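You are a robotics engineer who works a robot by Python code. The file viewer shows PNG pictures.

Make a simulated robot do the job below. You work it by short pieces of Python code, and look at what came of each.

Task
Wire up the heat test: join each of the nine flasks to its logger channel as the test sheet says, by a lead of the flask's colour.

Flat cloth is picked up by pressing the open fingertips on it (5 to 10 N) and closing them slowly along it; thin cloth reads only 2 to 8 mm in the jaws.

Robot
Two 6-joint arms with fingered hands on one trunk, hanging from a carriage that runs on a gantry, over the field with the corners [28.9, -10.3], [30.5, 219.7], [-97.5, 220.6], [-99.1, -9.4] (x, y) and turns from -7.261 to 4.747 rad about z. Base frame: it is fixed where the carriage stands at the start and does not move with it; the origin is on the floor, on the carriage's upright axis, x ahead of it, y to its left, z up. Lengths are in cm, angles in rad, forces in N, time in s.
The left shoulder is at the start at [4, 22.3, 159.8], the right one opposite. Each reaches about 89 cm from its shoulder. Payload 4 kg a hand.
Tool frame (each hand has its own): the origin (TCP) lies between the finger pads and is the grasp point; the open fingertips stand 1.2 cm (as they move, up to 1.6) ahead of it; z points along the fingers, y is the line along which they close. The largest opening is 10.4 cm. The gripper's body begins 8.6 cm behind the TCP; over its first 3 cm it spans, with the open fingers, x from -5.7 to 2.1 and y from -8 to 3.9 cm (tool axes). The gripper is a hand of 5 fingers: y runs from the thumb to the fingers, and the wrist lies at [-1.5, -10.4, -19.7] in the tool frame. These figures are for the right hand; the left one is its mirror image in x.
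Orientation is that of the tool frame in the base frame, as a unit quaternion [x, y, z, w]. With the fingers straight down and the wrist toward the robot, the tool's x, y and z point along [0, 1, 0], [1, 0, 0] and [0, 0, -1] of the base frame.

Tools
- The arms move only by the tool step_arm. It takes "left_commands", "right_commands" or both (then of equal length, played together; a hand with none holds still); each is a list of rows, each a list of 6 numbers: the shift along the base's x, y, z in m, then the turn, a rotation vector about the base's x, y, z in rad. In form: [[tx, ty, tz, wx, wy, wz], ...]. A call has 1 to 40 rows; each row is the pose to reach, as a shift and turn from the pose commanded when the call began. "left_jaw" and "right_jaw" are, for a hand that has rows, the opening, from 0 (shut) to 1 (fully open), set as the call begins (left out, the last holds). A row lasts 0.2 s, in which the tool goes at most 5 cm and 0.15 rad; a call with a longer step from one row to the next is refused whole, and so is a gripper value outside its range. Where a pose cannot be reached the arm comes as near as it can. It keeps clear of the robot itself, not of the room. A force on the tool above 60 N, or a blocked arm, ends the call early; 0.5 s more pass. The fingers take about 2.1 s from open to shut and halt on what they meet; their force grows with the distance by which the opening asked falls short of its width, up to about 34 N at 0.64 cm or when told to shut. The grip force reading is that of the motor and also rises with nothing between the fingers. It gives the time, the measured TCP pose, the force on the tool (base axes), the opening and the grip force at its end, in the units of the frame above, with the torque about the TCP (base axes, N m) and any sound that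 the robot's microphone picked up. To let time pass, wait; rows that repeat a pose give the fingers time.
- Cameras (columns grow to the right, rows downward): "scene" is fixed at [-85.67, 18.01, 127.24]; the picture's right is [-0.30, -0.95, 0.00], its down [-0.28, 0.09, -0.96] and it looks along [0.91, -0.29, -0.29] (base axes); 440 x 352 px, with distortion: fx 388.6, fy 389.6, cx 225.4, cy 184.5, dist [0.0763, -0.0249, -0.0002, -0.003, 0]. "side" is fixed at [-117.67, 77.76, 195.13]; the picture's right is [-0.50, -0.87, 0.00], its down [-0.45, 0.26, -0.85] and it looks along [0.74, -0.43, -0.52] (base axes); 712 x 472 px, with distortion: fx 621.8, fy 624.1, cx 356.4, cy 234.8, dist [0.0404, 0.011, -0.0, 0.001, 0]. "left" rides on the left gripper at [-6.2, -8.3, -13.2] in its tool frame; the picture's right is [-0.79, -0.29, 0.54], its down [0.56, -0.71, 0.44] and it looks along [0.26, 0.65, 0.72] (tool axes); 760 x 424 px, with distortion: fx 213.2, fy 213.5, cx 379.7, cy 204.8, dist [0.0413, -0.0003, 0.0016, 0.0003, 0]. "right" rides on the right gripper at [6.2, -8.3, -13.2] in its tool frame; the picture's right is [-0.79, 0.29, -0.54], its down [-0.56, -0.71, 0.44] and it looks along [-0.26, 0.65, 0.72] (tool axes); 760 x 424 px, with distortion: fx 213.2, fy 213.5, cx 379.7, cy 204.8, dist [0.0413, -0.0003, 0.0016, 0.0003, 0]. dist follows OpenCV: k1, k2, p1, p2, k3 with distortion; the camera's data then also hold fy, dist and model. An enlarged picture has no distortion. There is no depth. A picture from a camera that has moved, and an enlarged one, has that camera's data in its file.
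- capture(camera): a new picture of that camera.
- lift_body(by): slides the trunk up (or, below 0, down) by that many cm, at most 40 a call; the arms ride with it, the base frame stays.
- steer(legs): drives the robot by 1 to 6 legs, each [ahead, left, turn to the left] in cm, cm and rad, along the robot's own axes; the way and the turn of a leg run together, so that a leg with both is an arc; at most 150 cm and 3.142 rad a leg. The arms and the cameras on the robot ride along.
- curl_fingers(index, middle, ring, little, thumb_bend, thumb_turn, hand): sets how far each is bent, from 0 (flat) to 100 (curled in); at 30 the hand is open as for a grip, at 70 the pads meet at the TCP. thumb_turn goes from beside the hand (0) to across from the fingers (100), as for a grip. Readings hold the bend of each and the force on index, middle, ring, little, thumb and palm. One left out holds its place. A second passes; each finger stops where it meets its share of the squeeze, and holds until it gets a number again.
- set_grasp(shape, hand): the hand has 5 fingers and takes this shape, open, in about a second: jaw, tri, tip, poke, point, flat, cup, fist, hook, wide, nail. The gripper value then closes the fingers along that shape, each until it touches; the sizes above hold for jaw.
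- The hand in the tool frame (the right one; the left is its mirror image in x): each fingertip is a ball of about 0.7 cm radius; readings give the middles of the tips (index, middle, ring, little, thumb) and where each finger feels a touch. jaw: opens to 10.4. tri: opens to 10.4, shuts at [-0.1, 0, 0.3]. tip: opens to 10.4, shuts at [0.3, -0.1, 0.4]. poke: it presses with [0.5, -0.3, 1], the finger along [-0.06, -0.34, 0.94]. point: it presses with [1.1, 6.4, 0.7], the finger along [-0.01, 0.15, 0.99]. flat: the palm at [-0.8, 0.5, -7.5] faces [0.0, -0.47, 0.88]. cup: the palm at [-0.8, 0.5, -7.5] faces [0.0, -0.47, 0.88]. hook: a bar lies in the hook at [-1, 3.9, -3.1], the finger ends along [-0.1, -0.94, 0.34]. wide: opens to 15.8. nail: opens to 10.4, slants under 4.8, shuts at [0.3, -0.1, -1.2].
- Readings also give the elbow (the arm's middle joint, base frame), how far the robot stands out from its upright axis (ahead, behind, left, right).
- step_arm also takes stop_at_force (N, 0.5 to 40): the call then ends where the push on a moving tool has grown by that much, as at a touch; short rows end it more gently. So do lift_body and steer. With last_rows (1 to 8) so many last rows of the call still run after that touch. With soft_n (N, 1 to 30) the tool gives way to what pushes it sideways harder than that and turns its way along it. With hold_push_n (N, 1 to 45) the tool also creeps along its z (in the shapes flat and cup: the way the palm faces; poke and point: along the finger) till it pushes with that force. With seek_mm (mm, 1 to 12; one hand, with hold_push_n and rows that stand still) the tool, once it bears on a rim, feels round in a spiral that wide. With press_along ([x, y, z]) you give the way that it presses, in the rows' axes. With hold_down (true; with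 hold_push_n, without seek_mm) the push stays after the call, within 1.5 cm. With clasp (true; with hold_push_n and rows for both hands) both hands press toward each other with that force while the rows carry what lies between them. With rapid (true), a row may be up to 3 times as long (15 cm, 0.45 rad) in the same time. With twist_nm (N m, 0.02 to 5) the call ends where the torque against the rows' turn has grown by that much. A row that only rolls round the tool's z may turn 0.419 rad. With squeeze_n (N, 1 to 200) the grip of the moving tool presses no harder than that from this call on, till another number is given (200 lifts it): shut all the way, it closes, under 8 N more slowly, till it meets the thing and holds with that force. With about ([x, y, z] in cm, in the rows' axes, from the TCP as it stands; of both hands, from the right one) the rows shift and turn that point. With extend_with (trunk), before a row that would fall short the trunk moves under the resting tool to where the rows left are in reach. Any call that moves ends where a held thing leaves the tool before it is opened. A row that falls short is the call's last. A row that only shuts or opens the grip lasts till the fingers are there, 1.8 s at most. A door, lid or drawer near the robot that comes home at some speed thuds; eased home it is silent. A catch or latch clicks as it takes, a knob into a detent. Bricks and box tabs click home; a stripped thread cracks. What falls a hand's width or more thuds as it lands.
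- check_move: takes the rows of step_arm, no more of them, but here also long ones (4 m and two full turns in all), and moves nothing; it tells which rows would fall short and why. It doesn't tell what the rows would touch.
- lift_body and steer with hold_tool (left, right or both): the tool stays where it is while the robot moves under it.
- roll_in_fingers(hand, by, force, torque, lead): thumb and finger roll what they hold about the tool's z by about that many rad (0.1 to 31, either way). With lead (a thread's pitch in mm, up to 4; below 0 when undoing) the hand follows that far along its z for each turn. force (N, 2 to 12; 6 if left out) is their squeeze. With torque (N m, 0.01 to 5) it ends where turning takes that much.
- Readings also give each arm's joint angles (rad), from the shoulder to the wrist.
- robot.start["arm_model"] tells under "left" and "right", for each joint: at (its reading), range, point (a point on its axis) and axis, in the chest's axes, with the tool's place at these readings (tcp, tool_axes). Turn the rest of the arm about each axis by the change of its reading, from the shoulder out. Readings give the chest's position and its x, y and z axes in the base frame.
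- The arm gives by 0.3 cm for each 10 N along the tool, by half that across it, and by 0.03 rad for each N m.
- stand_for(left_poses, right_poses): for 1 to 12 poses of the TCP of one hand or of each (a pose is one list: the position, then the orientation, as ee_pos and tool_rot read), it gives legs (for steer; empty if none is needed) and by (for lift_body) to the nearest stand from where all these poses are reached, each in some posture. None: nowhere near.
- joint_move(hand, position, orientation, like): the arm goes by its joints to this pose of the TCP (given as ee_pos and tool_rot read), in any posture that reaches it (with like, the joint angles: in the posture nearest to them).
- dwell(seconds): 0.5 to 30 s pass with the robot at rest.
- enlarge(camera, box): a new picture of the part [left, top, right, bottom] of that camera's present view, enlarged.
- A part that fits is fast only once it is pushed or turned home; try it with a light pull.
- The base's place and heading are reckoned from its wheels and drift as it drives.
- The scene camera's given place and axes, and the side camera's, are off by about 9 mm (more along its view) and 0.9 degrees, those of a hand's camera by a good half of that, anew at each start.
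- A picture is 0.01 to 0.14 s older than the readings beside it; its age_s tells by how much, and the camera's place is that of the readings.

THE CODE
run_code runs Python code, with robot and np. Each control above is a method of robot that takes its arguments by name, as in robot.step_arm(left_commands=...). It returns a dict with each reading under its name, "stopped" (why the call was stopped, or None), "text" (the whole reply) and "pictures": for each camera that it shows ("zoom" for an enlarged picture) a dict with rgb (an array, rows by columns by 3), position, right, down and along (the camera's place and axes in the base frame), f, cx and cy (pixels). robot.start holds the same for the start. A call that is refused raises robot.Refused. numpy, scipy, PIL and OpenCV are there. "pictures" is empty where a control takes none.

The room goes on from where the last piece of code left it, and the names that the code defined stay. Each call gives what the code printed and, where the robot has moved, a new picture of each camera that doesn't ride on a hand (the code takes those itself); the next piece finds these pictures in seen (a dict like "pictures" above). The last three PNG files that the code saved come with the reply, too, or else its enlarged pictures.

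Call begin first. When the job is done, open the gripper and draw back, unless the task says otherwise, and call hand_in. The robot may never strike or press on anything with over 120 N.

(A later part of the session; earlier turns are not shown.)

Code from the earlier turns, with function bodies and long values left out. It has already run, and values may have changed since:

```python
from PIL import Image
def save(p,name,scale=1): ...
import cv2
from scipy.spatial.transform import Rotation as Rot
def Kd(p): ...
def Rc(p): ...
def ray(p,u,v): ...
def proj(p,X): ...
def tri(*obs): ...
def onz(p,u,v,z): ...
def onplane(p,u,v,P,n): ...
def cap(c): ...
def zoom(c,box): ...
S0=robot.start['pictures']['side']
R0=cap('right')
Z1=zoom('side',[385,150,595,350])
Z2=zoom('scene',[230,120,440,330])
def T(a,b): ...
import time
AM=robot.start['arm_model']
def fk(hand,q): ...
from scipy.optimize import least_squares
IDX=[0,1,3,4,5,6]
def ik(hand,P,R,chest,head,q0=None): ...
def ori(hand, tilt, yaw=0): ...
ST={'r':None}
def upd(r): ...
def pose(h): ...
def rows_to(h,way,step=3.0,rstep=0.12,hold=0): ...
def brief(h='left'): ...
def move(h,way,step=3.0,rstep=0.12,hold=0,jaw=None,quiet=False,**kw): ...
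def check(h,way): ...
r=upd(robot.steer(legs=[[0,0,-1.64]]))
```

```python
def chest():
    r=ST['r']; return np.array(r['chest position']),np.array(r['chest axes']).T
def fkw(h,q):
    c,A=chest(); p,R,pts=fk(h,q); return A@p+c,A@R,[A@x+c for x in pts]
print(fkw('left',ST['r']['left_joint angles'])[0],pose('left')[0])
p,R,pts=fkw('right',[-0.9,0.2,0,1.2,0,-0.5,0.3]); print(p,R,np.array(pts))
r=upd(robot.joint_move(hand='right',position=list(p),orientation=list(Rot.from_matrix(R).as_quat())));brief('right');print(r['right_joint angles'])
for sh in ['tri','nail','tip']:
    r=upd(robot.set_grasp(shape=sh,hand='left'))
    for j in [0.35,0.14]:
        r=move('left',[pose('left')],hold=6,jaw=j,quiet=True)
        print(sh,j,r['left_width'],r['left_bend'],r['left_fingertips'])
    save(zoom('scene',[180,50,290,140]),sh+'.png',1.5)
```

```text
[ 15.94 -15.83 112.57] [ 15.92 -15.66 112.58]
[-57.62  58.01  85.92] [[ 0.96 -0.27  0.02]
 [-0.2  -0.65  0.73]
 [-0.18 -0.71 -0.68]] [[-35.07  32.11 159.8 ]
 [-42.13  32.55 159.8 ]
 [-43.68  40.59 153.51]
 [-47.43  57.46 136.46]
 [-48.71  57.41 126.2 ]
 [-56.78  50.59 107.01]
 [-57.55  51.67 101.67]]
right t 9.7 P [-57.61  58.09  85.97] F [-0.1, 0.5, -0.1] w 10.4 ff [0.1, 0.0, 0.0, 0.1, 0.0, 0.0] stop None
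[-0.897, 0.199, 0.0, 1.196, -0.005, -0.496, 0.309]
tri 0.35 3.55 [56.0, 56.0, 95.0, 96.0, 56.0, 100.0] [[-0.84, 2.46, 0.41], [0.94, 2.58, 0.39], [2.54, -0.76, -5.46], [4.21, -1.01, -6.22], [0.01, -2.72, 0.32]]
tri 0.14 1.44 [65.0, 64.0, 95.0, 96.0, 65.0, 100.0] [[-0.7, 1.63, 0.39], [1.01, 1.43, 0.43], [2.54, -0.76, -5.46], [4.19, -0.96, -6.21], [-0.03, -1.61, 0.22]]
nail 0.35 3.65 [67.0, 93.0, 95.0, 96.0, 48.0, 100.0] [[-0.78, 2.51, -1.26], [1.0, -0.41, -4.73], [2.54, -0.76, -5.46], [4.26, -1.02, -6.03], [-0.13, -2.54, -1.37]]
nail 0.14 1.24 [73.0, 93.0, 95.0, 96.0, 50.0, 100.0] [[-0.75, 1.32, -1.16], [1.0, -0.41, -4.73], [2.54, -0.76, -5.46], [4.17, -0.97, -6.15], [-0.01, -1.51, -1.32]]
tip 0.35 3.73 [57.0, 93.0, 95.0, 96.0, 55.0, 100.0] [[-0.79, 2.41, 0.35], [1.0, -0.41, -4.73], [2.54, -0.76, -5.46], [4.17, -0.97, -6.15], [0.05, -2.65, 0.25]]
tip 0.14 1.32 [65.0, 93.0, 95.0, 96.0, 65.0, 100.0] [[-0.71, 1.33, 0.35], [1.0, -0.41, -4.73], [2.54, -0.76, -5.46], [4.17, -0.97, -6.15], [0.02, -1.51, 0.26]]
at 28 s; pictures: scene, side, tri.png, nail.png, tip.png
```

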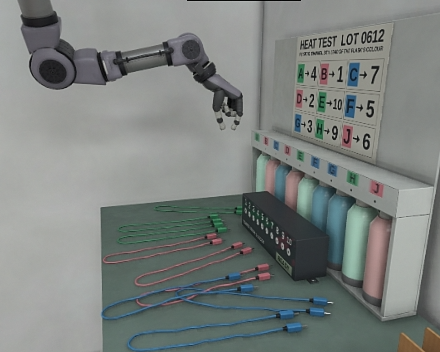

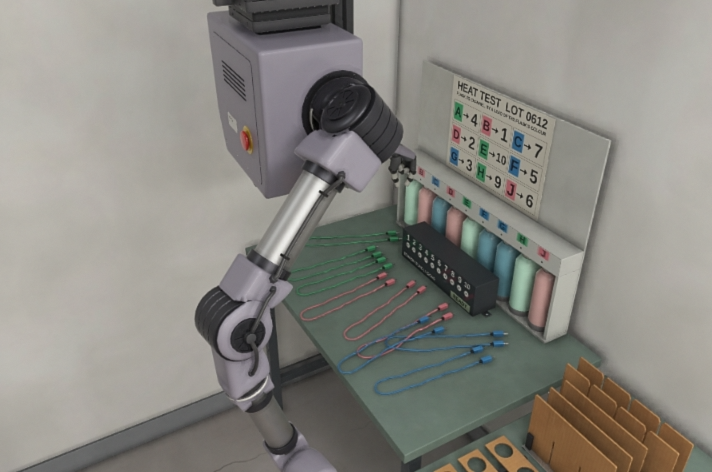

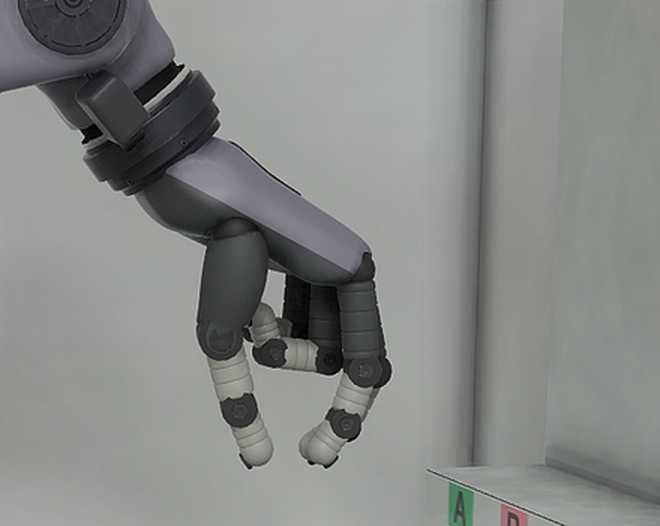

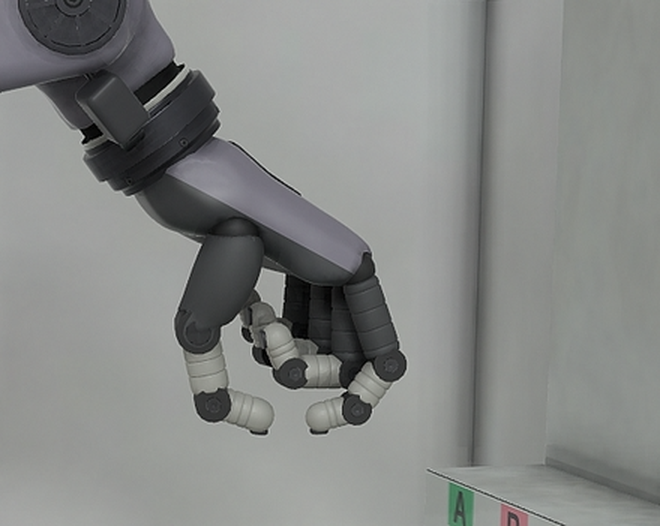

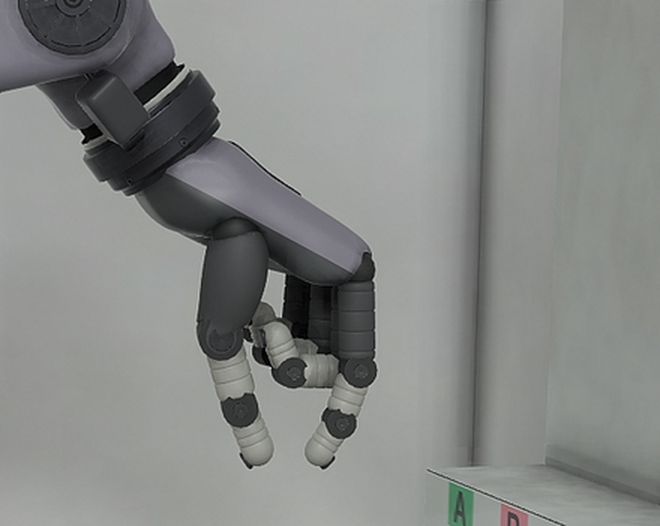

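```python
r=upd(robot.set_grasp(shape='tri',hand='left'))
check('left',[([15,-8,118],ori('left',15))])
move('left',[([15,-8,118],ori('left',15))],jaw=0.3)
print(ST['r']['left_joint angles'])
r=upd(robot.lift_body(by=-12));brief()
move('left',[([15,-8,112],ori('left',15))])
r=upd(robot.lift_body(by=-14));brief()
print(r['left_joint angles'],r['chest position'],r['right_ee_pos'])
save(cap('left'),'left.png',1.5)
```

```text
every row is in reach
left fingertips at the last pose, as now bent (base frame): [[20.8, -9.2, 118.0], [20.7, -7.2, 117.4], [14.3, -4.1, 122.7], [14.0, -2.4, 122.9], [9.1, -8.1, 117.8]]
left t 32.5 P [ 14.88  -7.91 118.04] F [0.3, -0.4, -0.1] w 3.06 ff [0.1, 0.0, 0.0, 0.0, 0.1, 0.0] stop None
[-0.016, -0.035, 0.0, 1.937, -0.696, -1.669, 1.559]
left t 34.5 P [ 14.89  -8.12 106.22] F [0.2, 0.1, 0.0] w 3.06 ff [0.1, 0.0, 0.0, 0.1, 0.1, 0.0] stop None
left t 35.4 P [ 15.01  -7.66 111.91] F [-0.8, 0.3, 0.4] w 3.06 ff [0.0, 0.0, 0.0, 0.0, 0.0, 0.1] stop None
left t 37.7 P [15.24 -7.67 97.95] F [-0.5, 0.3, -0.1] w 3.06 ff [0.1, 0.0, 0.1, 0.0, 0.0, 0.0] stop None
[0.061, -0.033, 0.0, 2.056, -0.728, -1.82, 1.422] [-19.65, 35.15, 133.84] [-57.77, 57.95, 60.07]
at 38 s; pictures: scene, side, left.png
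```

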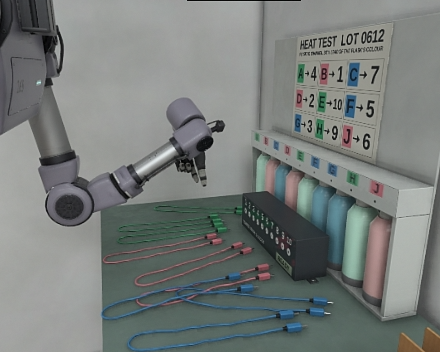

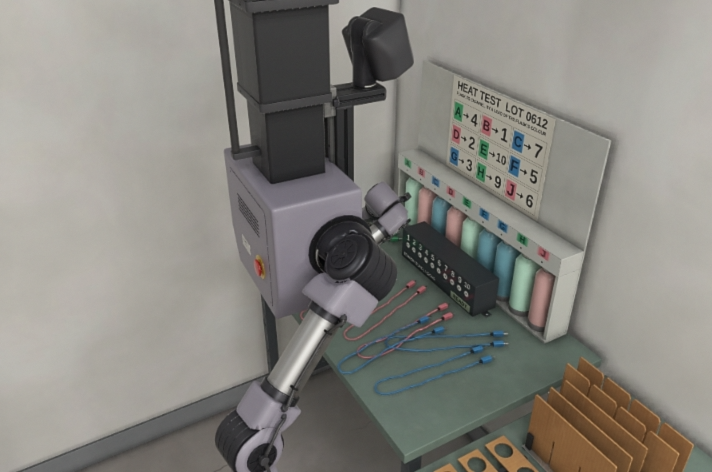

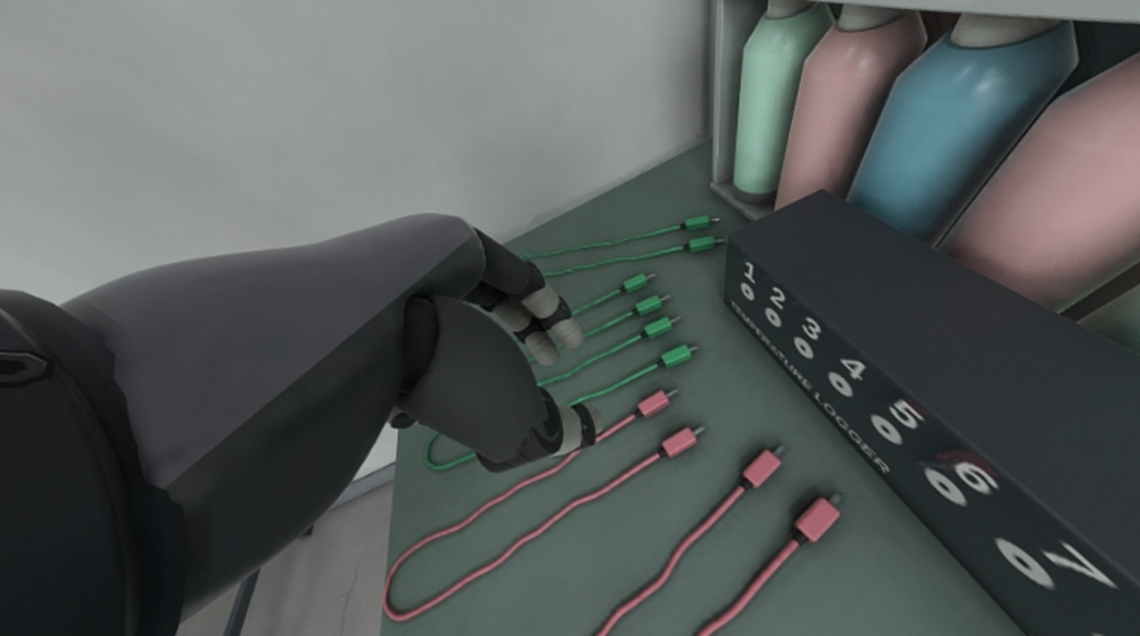

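```python
SZ={'left':(760,424),'right':(760,424),'scene':(440,352),'side':(712,472)}
CAL={c:np.zeros(6) for c in SZ}   # offset of each camera in its own axes: shift (cm), turn (rad)
def fix(p,c,cal=None):
    cal=CAL[c] if cal is None else cal
    R=Rc(p); u,s,vt=np.linalg.svd(R); R=u@vt
    q=dict(p); q['position']=np.array(p['position'])+R.T@cal[:3]
    R2=Rot.from_rotvec(cal[3:]).as_matrix().T@R
    q['right'],q['down'],q['along']=R2; q['raw']={k:v for k,v in p.items() if k!='rgb'}; q['cam']=c
    return q
def capf(c): return fix(cap(c),c)
def zoomat(c,X,mag=5,base=None):
    base=base or capf(c); W,H=SZ[c]
    if np.dot(np.array(X)-base['position'],base['along'])<1: return None
    u,v=proj(base,X); w,h=W/mag,H/mag
    if not(4<u<W-4 and 4<v<H-4): return None
    l=np.clip(u-w/2,0,W-w); t=np.clip(v-h/2,0,H-h)
    return fix(zoom(c,[l,t,l+w,t+h]),c)
def rect(p,C,U,V,w,h,res):
    # picture of the plane through C, U to the right, V downward; res px per cm
    us=(np.arange(int(w*res))-(int(w*res)-1)/2)/res; vs=(np.arange(int(h*res))-(int(h*res)-1)/2)/res
    G=np.array(C,float)+us[None,:,None]*np.array(U,float)+vs[:,None,None]*np.array(V,float)
    Xc=(G.reshape(-1,3)-p['position'])@Rc(p).T; K,d=Kd(p)
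    zc=np.maximum(Xc[:,2],1e-3); x=Xc[:,0]/zc;y=Xc[:,1]/zc;r2=np.minimum(x*x+y*y,20);k=1+d[0]*r2+d[1]*r2*r2
    xd=x*k+2*d[2]*x*y+d[3]*(r2+2*x*x); yd=y*k+d[2]*(r2+2*y*y)+2*d[3]*x*y
    mx=(K[0,0]*xd+K[0,2]).reshape(G.shape[:2]).astype(np.float32);my=(K[1,1]*yd+K[1,2]).reshape(G.shape[:2]).astype(np.float32)
    return cv2.remap(p['rgb'],mx,my,cv2.INTER_LINEAR,borderValue=(0,0,0)),G
SOCK={str(i+1):np.array([28.0-3.5*i,-25.6,82.]) for i in range(10)}
for i,k in enumerate('ABCDEFGHJ'): SOCK[k]=np.array([45.3-8*i,-36.3,100.])
t0=time.time()
b=capf('left'); ims=[]
for k in ['1','3','5','7']:
    z=zoomat('left',SOCK[k],4,b); im,G=rect(z,SOCK[k],[-1,0,0],[0,0,-1],5,5,50); ims.append(im)
b=capf('scene'); ims2=[]
for k in ['1','10','A','J']:
    z=zoomat('scene',SOCK[k],6,b); im,G=rect(z,SOCK[k],[-1,0,0],[0,0,-1],10,10,25); ims2.append(im)
print(time.time()-t0)
Image.fromarray(np.vstack([np.hstack(ims),np.hstack(ims2)])).save('a.png')
```

```text
13.013563394546509
at 38 s; pictures: a.png
```

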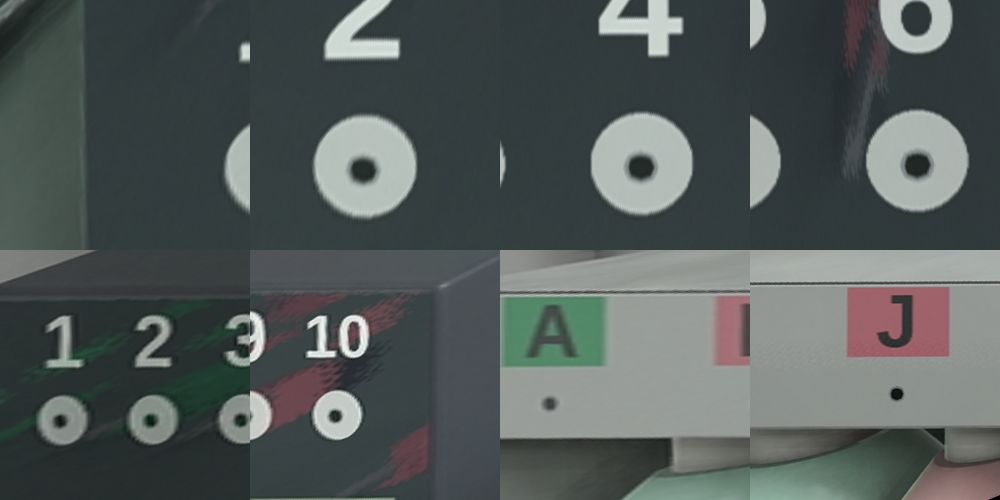

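```python
def go(h,P,R=None,tol=0.08,n=2,**kw):
    R=pose(h)[1] if R is None else R
    r=move(h,[(P,R)],quiet=True,**kw)
    for i in range(n):
        if r['stopped']: break
        p,Rm=pose(h)
        if np.linalg.norm(p-P)<tol and Rot.from_matrix(R@Rm.T).magnitude()<0.006: break
        if np.linalg.norm(p-P)>2: print('FELL SHORT',p,P); break
        r=move(h,[(P,R)],quiet=True,hold=1)
    return r
V1=capf('left')
r=upd(robot.lift_body(by=8))
go('left',[2,-4,100],ori('left',30));brief();print(ST['r']['left_joint angles'])
V2=capf('left');save(V2,'a.png',1.5)
go('left',[22,-12,108],ori('left',40));brief();print(ST['r']['left_joint angles'])
V3=capf('left');save(V3,'b.png',1.5)
```

```text
FELL SHORT [ 11.47  -6.78 104.34] [2, -4, 100]
left t 40.1 P [ 11.47  -6.78 104.34] F [0.0, -0.5, -0.4] w 3.06 ff [0.1, 0.0, 0.0, 0.0, 0.0, 0.0] stop None
[-0.03, -0.202, 0.0, 2.07, -0.857, -1.642, 1.461]
left t 42.5 P [ 21.97 -12.04 107.88] F [0.1, -0.1, 0.0] w 3.06 ff [0.0, 0.0, 0.0, 0.0, 0.0, 0.1] stop None
[-0.126, 0.295, 0.0, 2.108, -0.469, -1.461, 1.922]
at 43 s; pictures: scene, side, a.png, b.png
```

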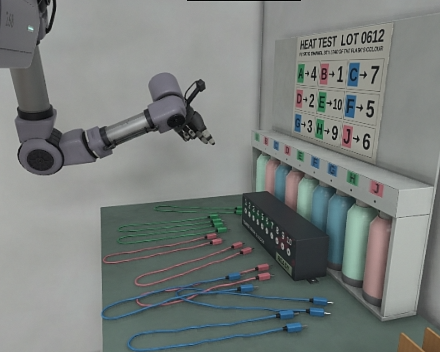

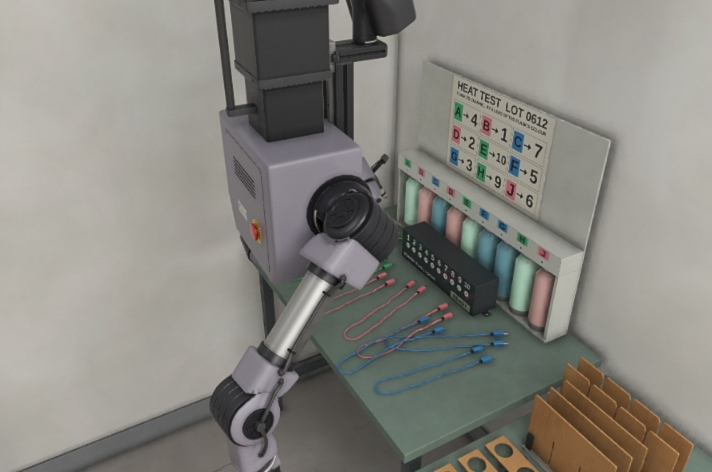

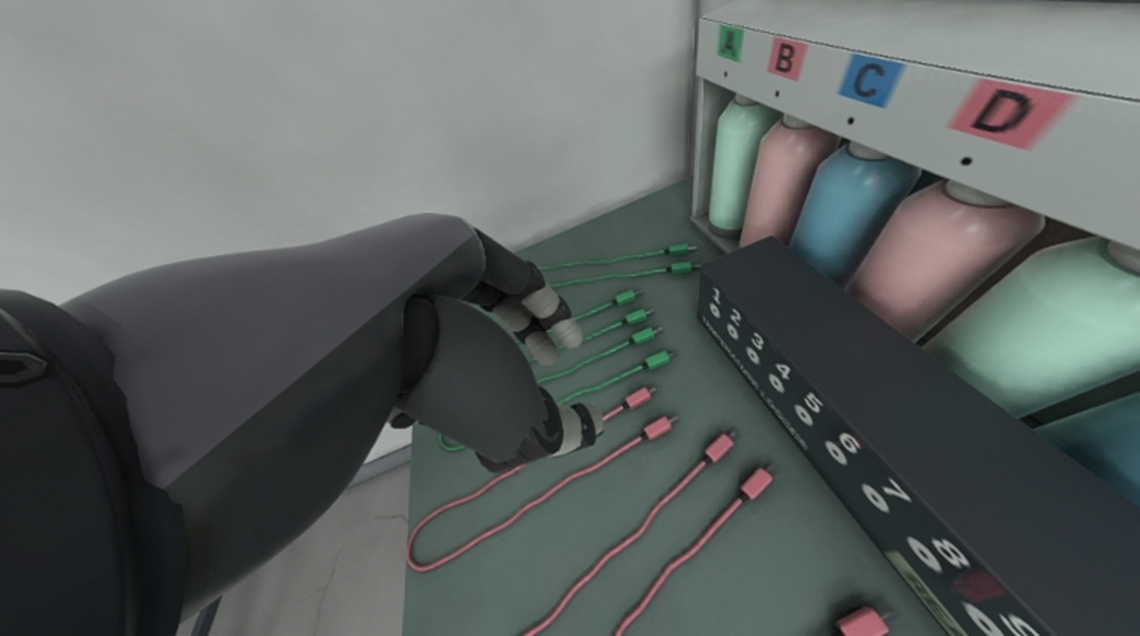

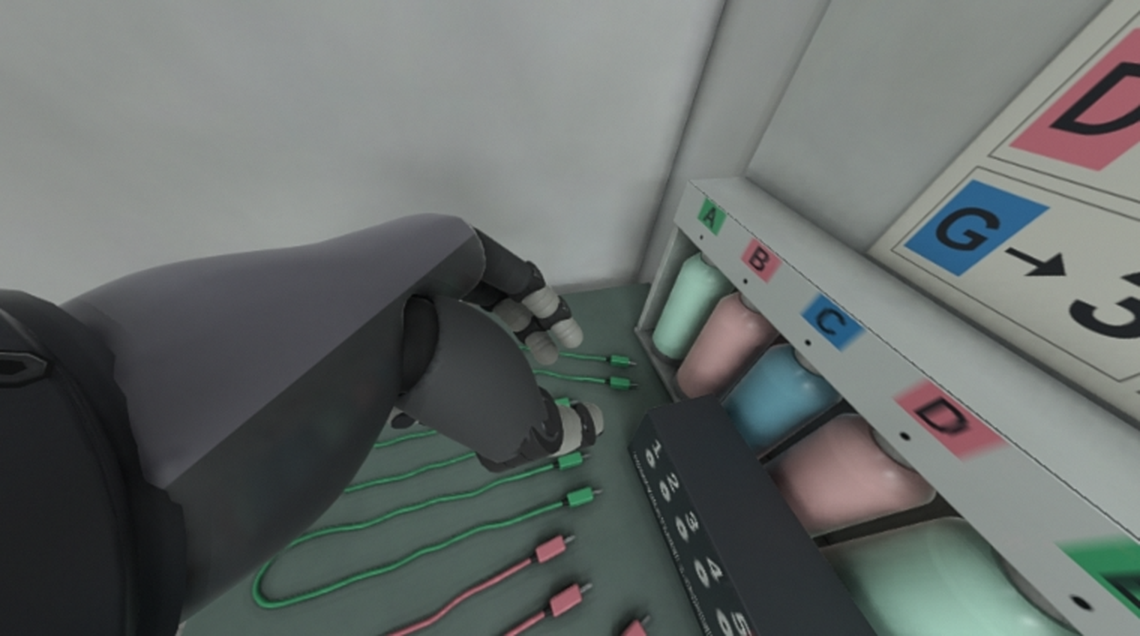

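```python
def T3(*a): return tri(*[(p,u/1.5,v/1.5) for p,u,v in a])
print('1',T3((V1,748,292),(V2,715,311),(V3,652,458)))
print('4',T3((V1,840,384),(V2,776,382),(V3,701,572)))
print('5',T3((V1,886,429),(V2,803,415),(V3,724,622)))
print('A',T3((V2,725,74),(V3,702,237)))
print('D',T3((V2,966,161),(V3,905,436)))
print('red',T3((V1,654,404),(V2,638,398),(V3,551,549)))
print('green',T3((V1,696,223),(V2,679,249),(V3,620,362)))
```

```text
1 (array([ 22.83, -24.01,  84.75]), [0.16, 0.15, 0.3])
4 (array([ 12.91, -23.91,  84.89]), [0.12, 0.07, 0.14])
5 (array([  9.64, -24.22,  84.23]), [0.08, 0.12, 0.18])
A (array([ 38.62, -33.03, 102.75]), [0.11, 0.11])
D (array([ 15.79, -33.61, 102.39]), [0.09, 0.09])
red (array([ 18.7 , -11.62,  79.58]), [0.09, 0.14, 0.18])
green (array([ 38.25, -27.78,  80.38]), [0.26, 0.09, 0.19])
at 43 s; pictures: none, as the robot has not moved
```

```python
from scipy import ndimage as ndi
for i in range(10): SOCK[str(i+1)]=np.array([23.0-3.4*i,-24.0,84.6])
for i,k in enumerate('ABCDEFGHJ'): SOCK[k]=np.array([39-7.7*i,-33.4,102.5])
def findhole(p,k,win=3.4,res=40,X=None):
    X=SOCK[k] if X is None else X
    im,G=rect(p,X,[-1,0,0],[0,0,-1],win,win,res)
    g=im.astype(float).mean(2); valid=ndi.binary_erosion(im.sum(2)>0,iterations=int(0.55*res),border_value=0)
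    if valid.sum()<10: return None
    n=int(0.7*res); yy,xx=np.mgrid[-n:n+1,-n:n+1]/res; rr=np.hypot(xx,yy)
    core=(rr<0.17).astype(np.float32); core/=core.sum()
    cm=cv2.filter2D(g,-1,core); ringmin=np.full(g.shape,1e9)
    for a in range(8):
        m=(np.hypot(xx-0.55*np.cos(a*np.pi/4),yy-0.55*np.sin(a*np.pi/4))<0.12).astype(np.float32); m/=m.sum()
        ringmin=np.minimum(ringmin,cv2.filter2D(g,-1,m))
    s=np.where(valid,ringmin-cm,-1e9); j,i=np.unravel_index(s.argmax(),s.shape)
    if s[j,i]<45: return None
    Y,Xg=np.mgrid[:g.shape[0],:g.shape[1]]
    for it in range(2):
        m=np.hypot(Xg-i,Y-j)<0.5*res; bg=np.median(g[(np.hypot(Xg-i,Y-j)<0.65*res)&~m])
        w=np.clip((bg-g)-0.25*(bg-g[m].min()),0,0.5*(bg-g[m].min()))*m; i=(w*Xg).sum()/w.sum(); j=(w*Y).sum()/w.sum()
    P=np.array(X)+np.array([-1,0,0])*(i-(g.shape[1]-1)/2)/res+np.array([0,0,-1])*(j-(g.shape[0]-1)/2)/res
    u,v=proj(p,P)
    return u,v,P,s.max(),im
def observe(c,keys,mag=3,win=3.4,show=None):
    b=capf(c); out={}; W,H=SZ[c]; ims=[]
    for k in keys:
        if k in out: continue
        z=zoomat(c,SOCK[k],mag,b)
        if z is None: continue
        for k2 in keys:
            if k2 in out or np.dot(SOCK[k2]-z['position'],z['along'])<2: continue
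            o,r=z['position'],SOCK[k2]-z['position']
            if abs(r[1])/np.linalg.norm(r)<0.2: continue
            f=findhole(z,k2,win)
            if f: out[k2]=dict(k=k2,cam=c,raw=z['raw'],u=f[0],v=f[1],P=f[2]); ims.append(f[4])
    if show and ims: Image.fromarray(np.hstack(ims)).save(show)
    return list(out.values())
def reach(h,P,R):
    c,A=chest(); q,e,mg=ik(h,P,R,c,np.arctan2(A[1,0],A[0,0]),ST['r'][h+'_joint angles']); return q,round(e,2),round(mg,2)
def rollR(R,deg): return Rot.from_euler('y',deg,degrees=True).as_matrix()@R
cands=[([22,-8,104],ori('left',45)),([14,-6,94],ori('left',30,-20)),([28,-8,94],ori('left',25,-35)),([20,-10,92],ori('left',15)),([30,-10,96],ori('left',30,-60)),([18,-10,100],rollR(ori('left',40,-30),25)),([14,-12,92],ori('left',35,10)),([32,-14,106],ori('left',45,-25)),([16,-12,106],ori('left',55,-30)),([22,-10,96],rollR(ori('left',35,-10),-25))]
for P,R in cands: print(P,reach('left',P,R))
o=observe('left',list(SOCK),show='a.png')
for x in o: print(x['k'],x['P']-SOCK[x['k']])
```

```text
[22, -8, 104] (array([-0.34,  0.3 ,  0.  ,  2.11, -0.56, -1.25,  2.13]), np.float64(0.0), np.float64(0.41))
[14, -6, 94] (array([-0.36,  0.07,  0.  ,  1.98, -0.53, -1.03,  1.65]), np.float64(0.0), np.float64(0.47))
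[28, -8, 94] (array([-0.45,  0.73,  0.  ,  1.84,  0.01, -0.81,  1.68]), np.float64(0.0), np.float64(0.67))
[20, -10, 92] (array([-0.03,  0.13,  0.  ,  1.67, -0.54, -1.47,  1.74]), np.float64(0.0), np.float64(0.53))
[30, -10, 96] (array([-0.5 ,  1.02,  0.  ,  1.73,  0.66, -0.37,  1.14]), np.float64(0.0), np.float64(0.65))
[18, -10, 100] (array([-0.51,  0.74,  0.  ,  2.04,  0.21, -0.65,  2.1 ]), np.float64(0.0), np.float64(0.48))
[14, -12, 92] (array([-0.07, -0.09,  0.  ,  1.59, -0.91, -1.22,  2.19]), np.float64(0.0), np.float64(0.32))
[32, -14, 106] (array([-0.65,  1.23,  0.  ,  1.85, -0.2 , -0.63,  2.7 ]), np.float64(0.0), np.float64(0.3))
[16, -12, 106] (array([-0.44,  0.49,  0.  ,  2.12, -0.29, -0.74,  2.02]), np.float64(0.0), np.float64(0.4))
[22, -10, 96] (array([-0.25,  0.15,  0.  ,  1.68, -1.06, -0.99,  2.01]), np.float64(0.0), np.float64(0.55))
1 [-0.16  0.    0.26]
2 [-0.1   0.    0.28]
3 [-0.03  0.    0.29]
4 [0.04 0.   0.34]
5 [0.11 0.   0.34]
A [0.01 0.   0.01]
B [-0.05  0.    0.05]
C [-0.1   0.    0.08]
D [-0.16  0.    0.12]
E [-0.22  0.    0.16]
at 43 s; pictures: a.png
```

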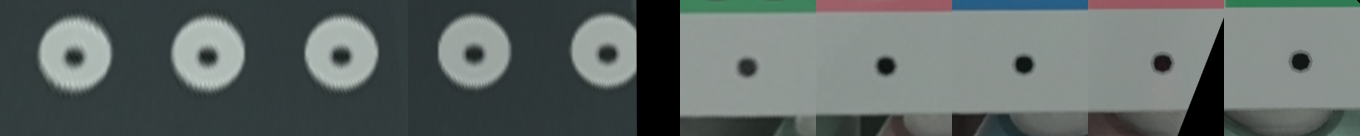

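```python
OBS=[o]; 
for P,R in cands:
    go('left',P,R,n=0); 
    o=observe('left',list(SOCK)); OBS.append(o)
    print(pose('left')[0],ST['r']['left_force'],[(x['k'],np.round(x['P']-SOCK[x['k']],1)[[0,2]].tolist()) for x in o])
```

```text
[ 21.98  -7.84 104.18] [-0.8, -0.7, -0.2] [('1', [-0.1, 0.0]), ('2', [-0.0, 0.1]), ('3', [0.0, 0.1]), ('4', [0.1, 0.1]), ('5', [0.1, 0.1]), ('A', [0.3, -0.2]), ('B', [0.1, -0.2]), ('C', [0.0, -0.1]), ('D', [-0.1, -0.1])]
[13.94 -6.06 93.95] [0.0, -0.2, -0.5] [('1', [0.2, -0.3]), ('2', [0.2, -0.3]), ('3', [0.2, -0.2]), ('4', [0.2, -0.2]), ('5', [0.2, -0.2]), ('6', [0.3, -0.1]), ('7', [0.3, -0.1]), ('8', [0.3, -0.1]), ('9', [0.3, -0.1]), ('10', [0.4, -0.0]), ('A', [0.5, -0.4]), ('B', [0.3, -0.4]), ('C', [0.2, -0.3]), ('D', [0.0, -0.3]), ('E', [-0.1, -0.2])]
[28.25 -8.07 94.02] [0.0, 0.5, 0.6] [('1', [0.2, 0.0]), ('2', [0.3, 0.1]), ('3', [0.3, 0.1]), ('4', [0.4, 0.1]), ('5', [0.4, 0.2]), ('6', [0.5, 0.2]), ('A', [0.6, -0.3]), ('B', [0.5, -0.3])]
[19.97 -9.84 91.78] [0.2, -0.4, 0.8] [('1', [0.2, -0.2]), ('2', [0.2, -0.1]), ('3', [0.2, -0.1]), ('4', [0.3, -0.1]), ('5', [0.3, -0.1])]
[ 29.81 -10.12  96.04] [0.0, -0.4, 0.5] [('1', [0.1, -0.3]), ('2', [0.2, -0.3]), ('3', [0.2, -0.2]), ('4', [0.2, -0.2]), ('5', [0.2, -0.2]), ('6', [0.3, -0.1]), ('7', [0.3, -0.1]), ('8', [0.4, -0.0]), ('9', [0.4, 0.0]), ('10', [0.5, 0.0]), ('A', [0.7, -0.5]), ('B', [0.6, -0.4]), ('C', [0.4, -0.4]), ('D', [0.3, -0.3]), ('E', [0.2, -0.2])]
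[ 17.88 -10.35 100.03] [0.2, 0.7, -0.2] [('1', [0.1, -0.4]), ('2', [0.1, -0.3]), ('3', [0.1, -0.3]), ('4', [0.1, -0.3]), ('5', [0.1, -0.2]), ('6', [0.1, -0.2]), ('7', [0.2, -0.1]), ('8', [0.2, -0.1]), ('9', [0.2, -0.1]), ('10', [0.2, -0.0]), ('A', [0.5, -0.4]), ('B', [0.4, -0.4]), ('C', [0.2, -0.3]), ('D', [0.1, -0.2]), ('E', [-0.0, -0.2]), ('F', [-0.1, -0.1]), ('G', [-0.3, -0.0]), ('H', [-0.3, 0.1])]
[ 14.22 -11.8   92.07] [-0.3, 0.2, 0.2] [('1', [0.1, -0.4]), ('2', [0.1, -0.4]), ('3', [0.1, -0.4]), ('4', [0.1, -0.4]), ('5', [0.2, -0.3]), ('6', [0.2, -0.3]), ('A', [0.2, -0.5]), ('B', [0.0, -0.5]), ('C', [-0.1, -0.5])]
[ 32.18 -14.1  106.25] [-0.4, 0.6, 0.9] [('1', [-0.1, -0.2]), ('2', [-0.0, -0.1]), ('3', [0.0, -0.1]), ('4', [0.1, -0.1]), ('D', [0.2, -0.1]), ('A', [0.4, -0.3]), ('B', [0.3, -0.3]), ('C', [0.2, -0.2]), ('E', [0.1, -0.1])]
[ 15.58 -11.92 105.71] [-0.5, 0.7, -0.2] [('4', [0.1, -0.2]), ('5', [0.1, -0.2]), ('D', [-0.1, -0.2]), ('6', [0.1, -0.2]), ('7', [0.1, -0.2]), ('8', [0.1, -0.1]), ('9', [0.1, -0.1]), ('10', [0.1, -0.1]), ('A', [0.3, -0.5]), ('B', [0.2, -0.4]), ('C', [0.0, -0.3]), ('E', [-0.2, -0.2]), ('F', [-0.3, -0.1]), ('G', [-0.5, -0.0]), ('H', [-0.6, 0.0])]
[ 22.02 -10.04  95.9 ] [0.3, -0.3, 0.8] [('1', [-0.1, -0.1]), ('2', [-0.1, -0.1]), ('3', [-0.0, -0.1]), ('4', [0.0, -0.1]), ('5', [0.1, -0.1]), ('A', [0.1, -0.4]), ('B', [0.0, -0.4]), ('C', [-0.1, -0.3]), ('D', [-0.2, -0.3])]
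at 61 s; pictures: scene, side, 128_zoom.png, 129_zoom.png, 130_zoom.png
```

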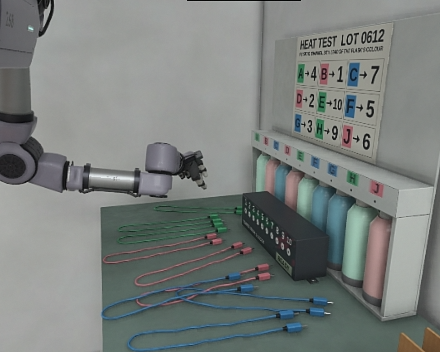

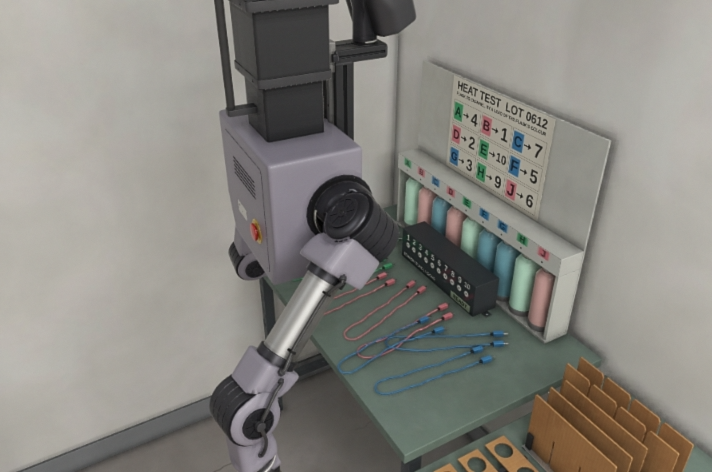

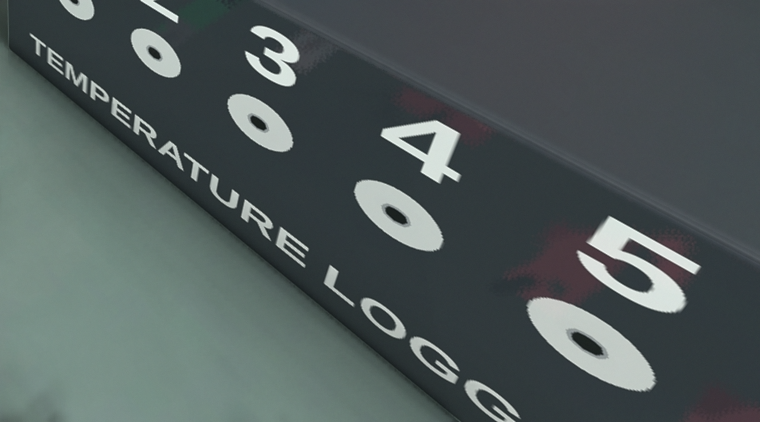

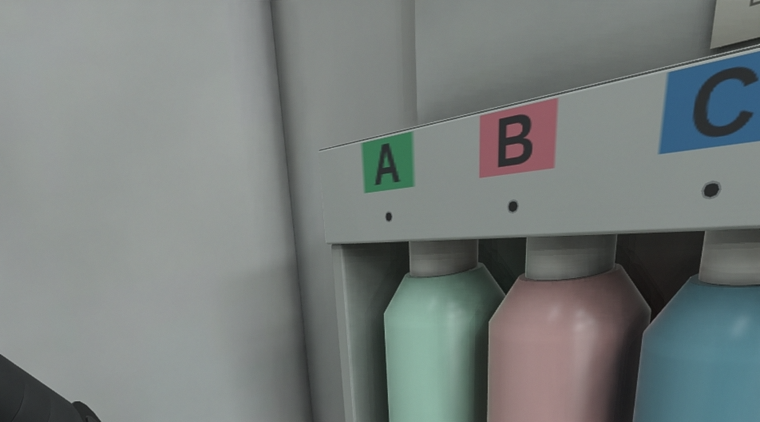

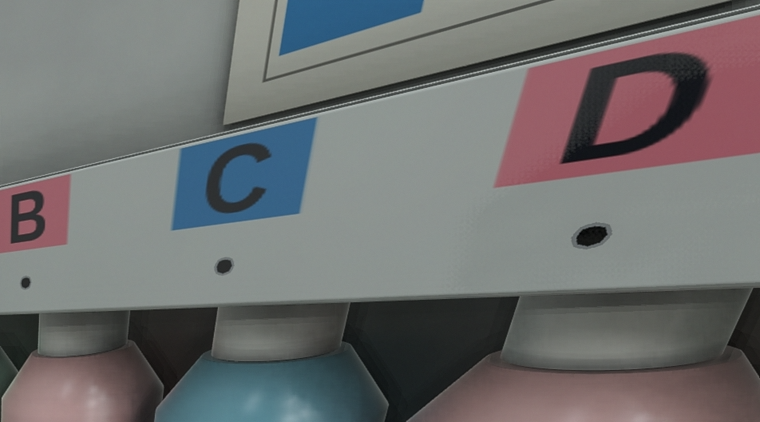

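```python
KEYS=[str(i+1) for i in range(10)]+list('ABCDEFGHJ')
def model(g):
    d=np.array([-np.cos(g[6]),-np.sin(g[6]),0]); d2=np.array([-np.cos(g[6]+g[9]),-np.sin(g[6]+g[9]),0]);S={}
    for i in range(10): S[str(i+1)]=g[:3]+d*g[7]*i
    for i,k in enumerate('ABCDEFGHJ'): S[k]=g[3:6]+d2*g[8]*i
    return S
def nres(o,S,cal,dv=None):
    p=o['raw']; R=Rc(p); pos=p['position']+R.T@cal[:3]; R2=Rot.from_rotvec(cal[3:]).as_matrix().T@R
    if dv is not None: pos=pos+dv[:3]; R2=R2@Rot.from_rotvec(dv[3:]).as_matrix().T
    Xc=R2@(S[o['k']]-pos); m=np.array([(o['u']-p['cx'])/p['f'],(o['v']-p['cy'])/p['f'],1]); m/=np.linalg.norm(m)
    return np.cross(m,Xc/np.linalg.norm(Xc))
def ba(OBS,sp=0.05,sr=0.002,so=0.0007):
    n=len(OBS)
    def f(x):
        S=model(x[6:16]); out=[x[:3]/0.5,x[3:6]/0.01,[x[15]/0.01]]
        for i,o in enumerate(OBS):
            dv=x[16+6*i:22+6*i]; out+=[dv[:3]/sp,dv[3:]/sr]+[nres(q,S,x[:6],dv)/so for q in o]
        return np.concatenate(out)
    x0=np.r_[np.zeros(6),23,-24,84.5,39,-33.4,102.3,0,3.4,7.7,0,np.zeros(6*n)]
    s=least_squares(f,x0,loss='soft_l1',max_nfev=30); cov=np.linalg.inv(s.jac.T@s.jac)
    return s,np.sqrt(np.diag(cov))
s,sd=ba(OBS)
np.set_printoptions(precision=4)
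print(s.x[:6],sd[:6]);print(s.x[6:16],sd[6:16]);print(s.x[16:].reshape(-1,6));print(np.sqrt(np.mean(s.fun**2)))
np.set_printoptions(precision=2)
```

```text
[ 0.0363 -0.0829  0.1284  0.0013  0.0006  0.0128] [0.0659 0.0763 0.0862 0.0012 0.0022 0.0022]
[ 23.1462 -24.0777  84.2447  39.6354 -34.1242 101.916   -0.0076   3.3765   7.9398   0.0002] [0.0568 0.075  0.1097 0.0824 0.1015 0.1014 0.0027 0.01   0.0232 0.0008]
[[ 0.0186 -0.0017 -0.0268  0.0002  0.0001  0.0014]
 [ 0.0077  0.0031  0.0054  0.     -0.0004 -0.0003]
 [-0.0077 -0.0023 -0.0219  0.0005 -0.0002 -0.    ]
 [-0.0413  0.0762 -0.009   0.0019  0.0003 -0.001 ]
 [-0.0424 -0.0113  0.0045 -0.0005  0.001  -0.001 ]
 [ 0.0106 -0.015   0.0107 -0.0005 -0.0002 -0.0004]
 [ 0.0112 -0.0303 -0.0506  0.0017 -0.0003  0.0006]
 [ 0.0113 -0.0159  0.0694 -0.0025 -0.0007 -0.0002]
 [ 0.0152 -0.0023  0.1011 -0.0013  0.      0.    ]
 [-0.0337  0.0245 -0.0246  0.0004  0.0005  0.0006]
 [ 0.0335  0.0059  0.0045  0.0006 -0.0004  0.    ]]
0.2898264122686754
at 61 s; pictures: none, as the robot has not moved
```

```python
def ba2(OBS,sp=0.05,sr=0.002,so=0.0005):
    n=len(OBS)
    def f(x):
        S=model(x[6:16]); out=[x[:3]/0.4,x[3:6]/0.01,[x[15]/0.001,(x[13]-3.4)/0.002,(x[14]-8)/0.004]]
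        for i,o in enumerate(OBS):
            dv=x[16+6*i:22+6*i]; out+=[dv[:3]/sp,dv[3:]/sr]+[nres(q,S,x[:6],dv)/so for q in o]
        return np.concatenate(out)
    x0=np.r_[np.zeros(6),23,-24,84.5,39,-33.4,102.3,0,3.4,8,0,np.zeros(6*n)]
    s=least_squares(f,x0,loss='soft_l1',max_nfev=30); cov=np.linalg.inv(s.jac.T@s.jac)
    return s,np.sqrt(np.diag(cov))
s,sd=ba2(OBS)
np.set_printoptions(precision=4)
print(s.x[:6],sd[:6]);print(s.x[6:16],sd[6:16]);print(np.abs(s.x[16:].reshape(-1,6)).max(0));print(np.sqrt(np.mean(s.fun**2)))
CAL['left']=s.x[:6].copy(); GEO=s.x[6:16].copy(); SOCK.update(model(GEO))
# coarse start for fixed cameras from hand-picked points
man={'side':[dict(k=k,raw=Z1,u=pts_[0][0]/1.5,v=pts_[0][1]/1.5) for k,pts_ in {'A':((241,73),),'C':((340,139),),'E':((451,214),),'G':((576,300),),'J':((718,398),),'1':((243,339),),'5':((330,410),),'10':((451,512),)}.items()],
'scene':[dict(k=k,raw=Z2,u=a/2.4,v=b/2.4) for k,(a,b) in {'A':(262,98),'C':(339,136),'E':(436,183),'G':(563,243),'J':(737,327),'1':(218,365),'5':(285,430),'10':(391,531)}.items()]}
def calfixed(c,obs,so=0.0002):
    f=lambda x:np.concatenate([x[:3]/2,x[3:]/0.03]+[nres(o,SOCK,x)/so for o in obs])
    s=least_squares(f,CAL[c],loss='soft_l1'); CAL[c]=s.x; print(c,len(obs),s.x,np.sqrt(np.mean(s.fun[6:]**2))*so)
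for c in man: calfixed(c,man[c],0.0005)
go('left',[24,0,108],ori('left',10,-10),n=0)
for c in ['scene','side']:
    o=observe(c,KEYS,mag=6,win=2.6); calfixed(c,o)
np.set_printoptions(precision=2)
save(capf('left'),'a.png',1.5)
```

```text
[-0.0239 -0.0225 -0.2093  0.0017  0.0001  0.0122] [0.0735 0.1039 0.1063 0.0011 0.002  0.0021]
[ 23.0265 -23.9962  84.2775  39.6256 -34.0873 102.0665  -0.0069   3.3994   7.9925  -0.    ] [0.0755 0.0854 0.1318 0.0856 0.0969 0.1385 0.0025 0.002  0.0071 0.0005]
[0.1226 0.0595 0.1473 0.0031 0.001  0.002 ]
0.45352880159148384
side 8 [ 0.4202  0.3782 -0.5473 -0.0061  0.0014  0.0021] 0.00018221937862829046
scene 8 [-0.1065 -0.3528 -0.9456  0.0071  0.0096 -0.0007] 0.000253340645617899
scene 19 [-0.0847 -0.1933 -0.9734  0.0077  0.0094 -0.0046] 4.008544732886455e-05
side 19 [ 0.0528 -0.0805 -0.6299 -0.0085  0.0034  0.0014] 1.6258886589990675e-05
at 62 s; pictures: scene, side, a.png
```

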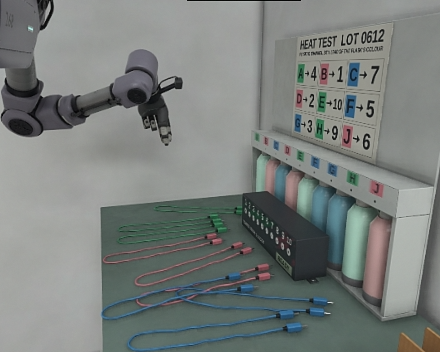

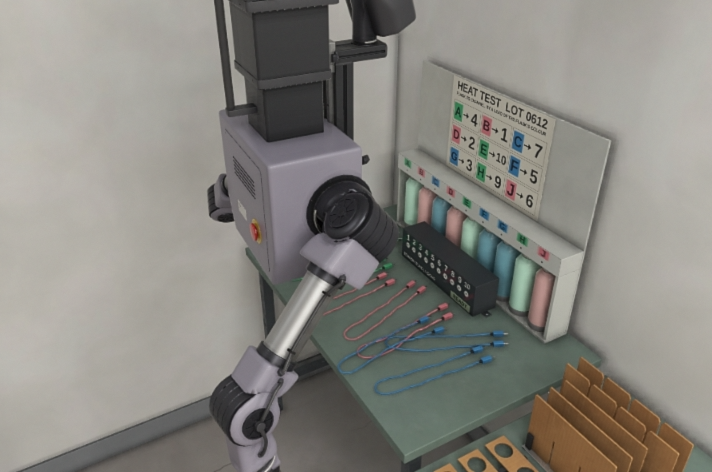

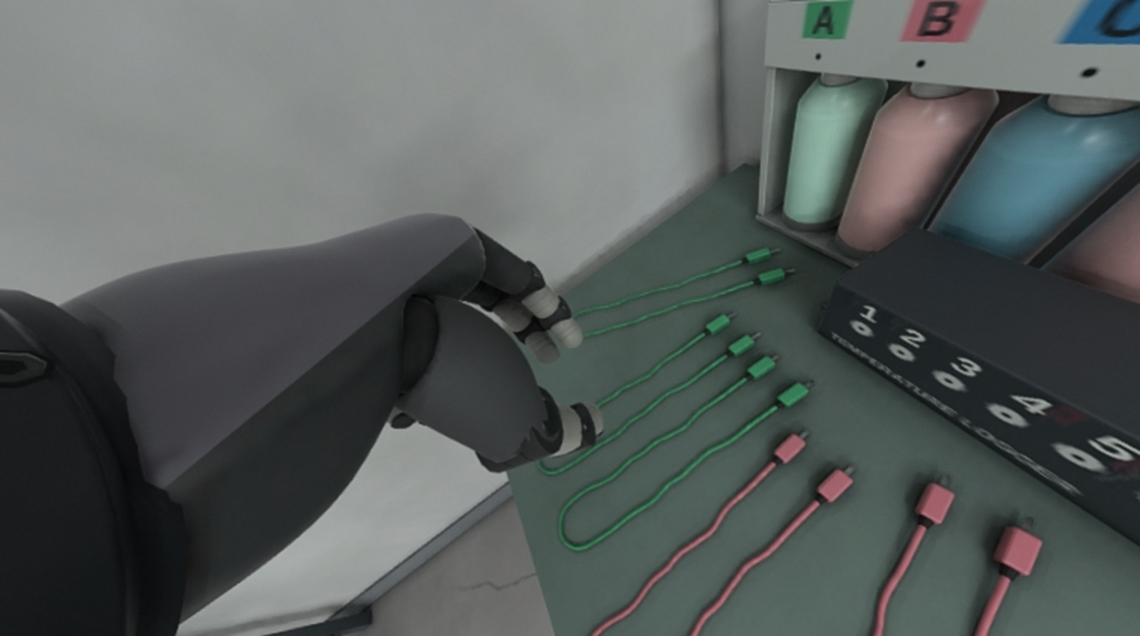

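```python
Xp=np.array([9.5,-15.5,78.8])
zl=zoomat('left',Xp,5);zs=zoomat('scene',Xp,12);zd=zoomat('side',Xp,16)
save(zl,'a.png',1.3);save(zs,'b.png',2);save(zd,'c.png',1.3)
print(zl['f'],zs['f'],zd['f'])
```

```text
1072.8 4577.0 9854.2
at 62 s; pictures: a.png, b.png, c.png
```

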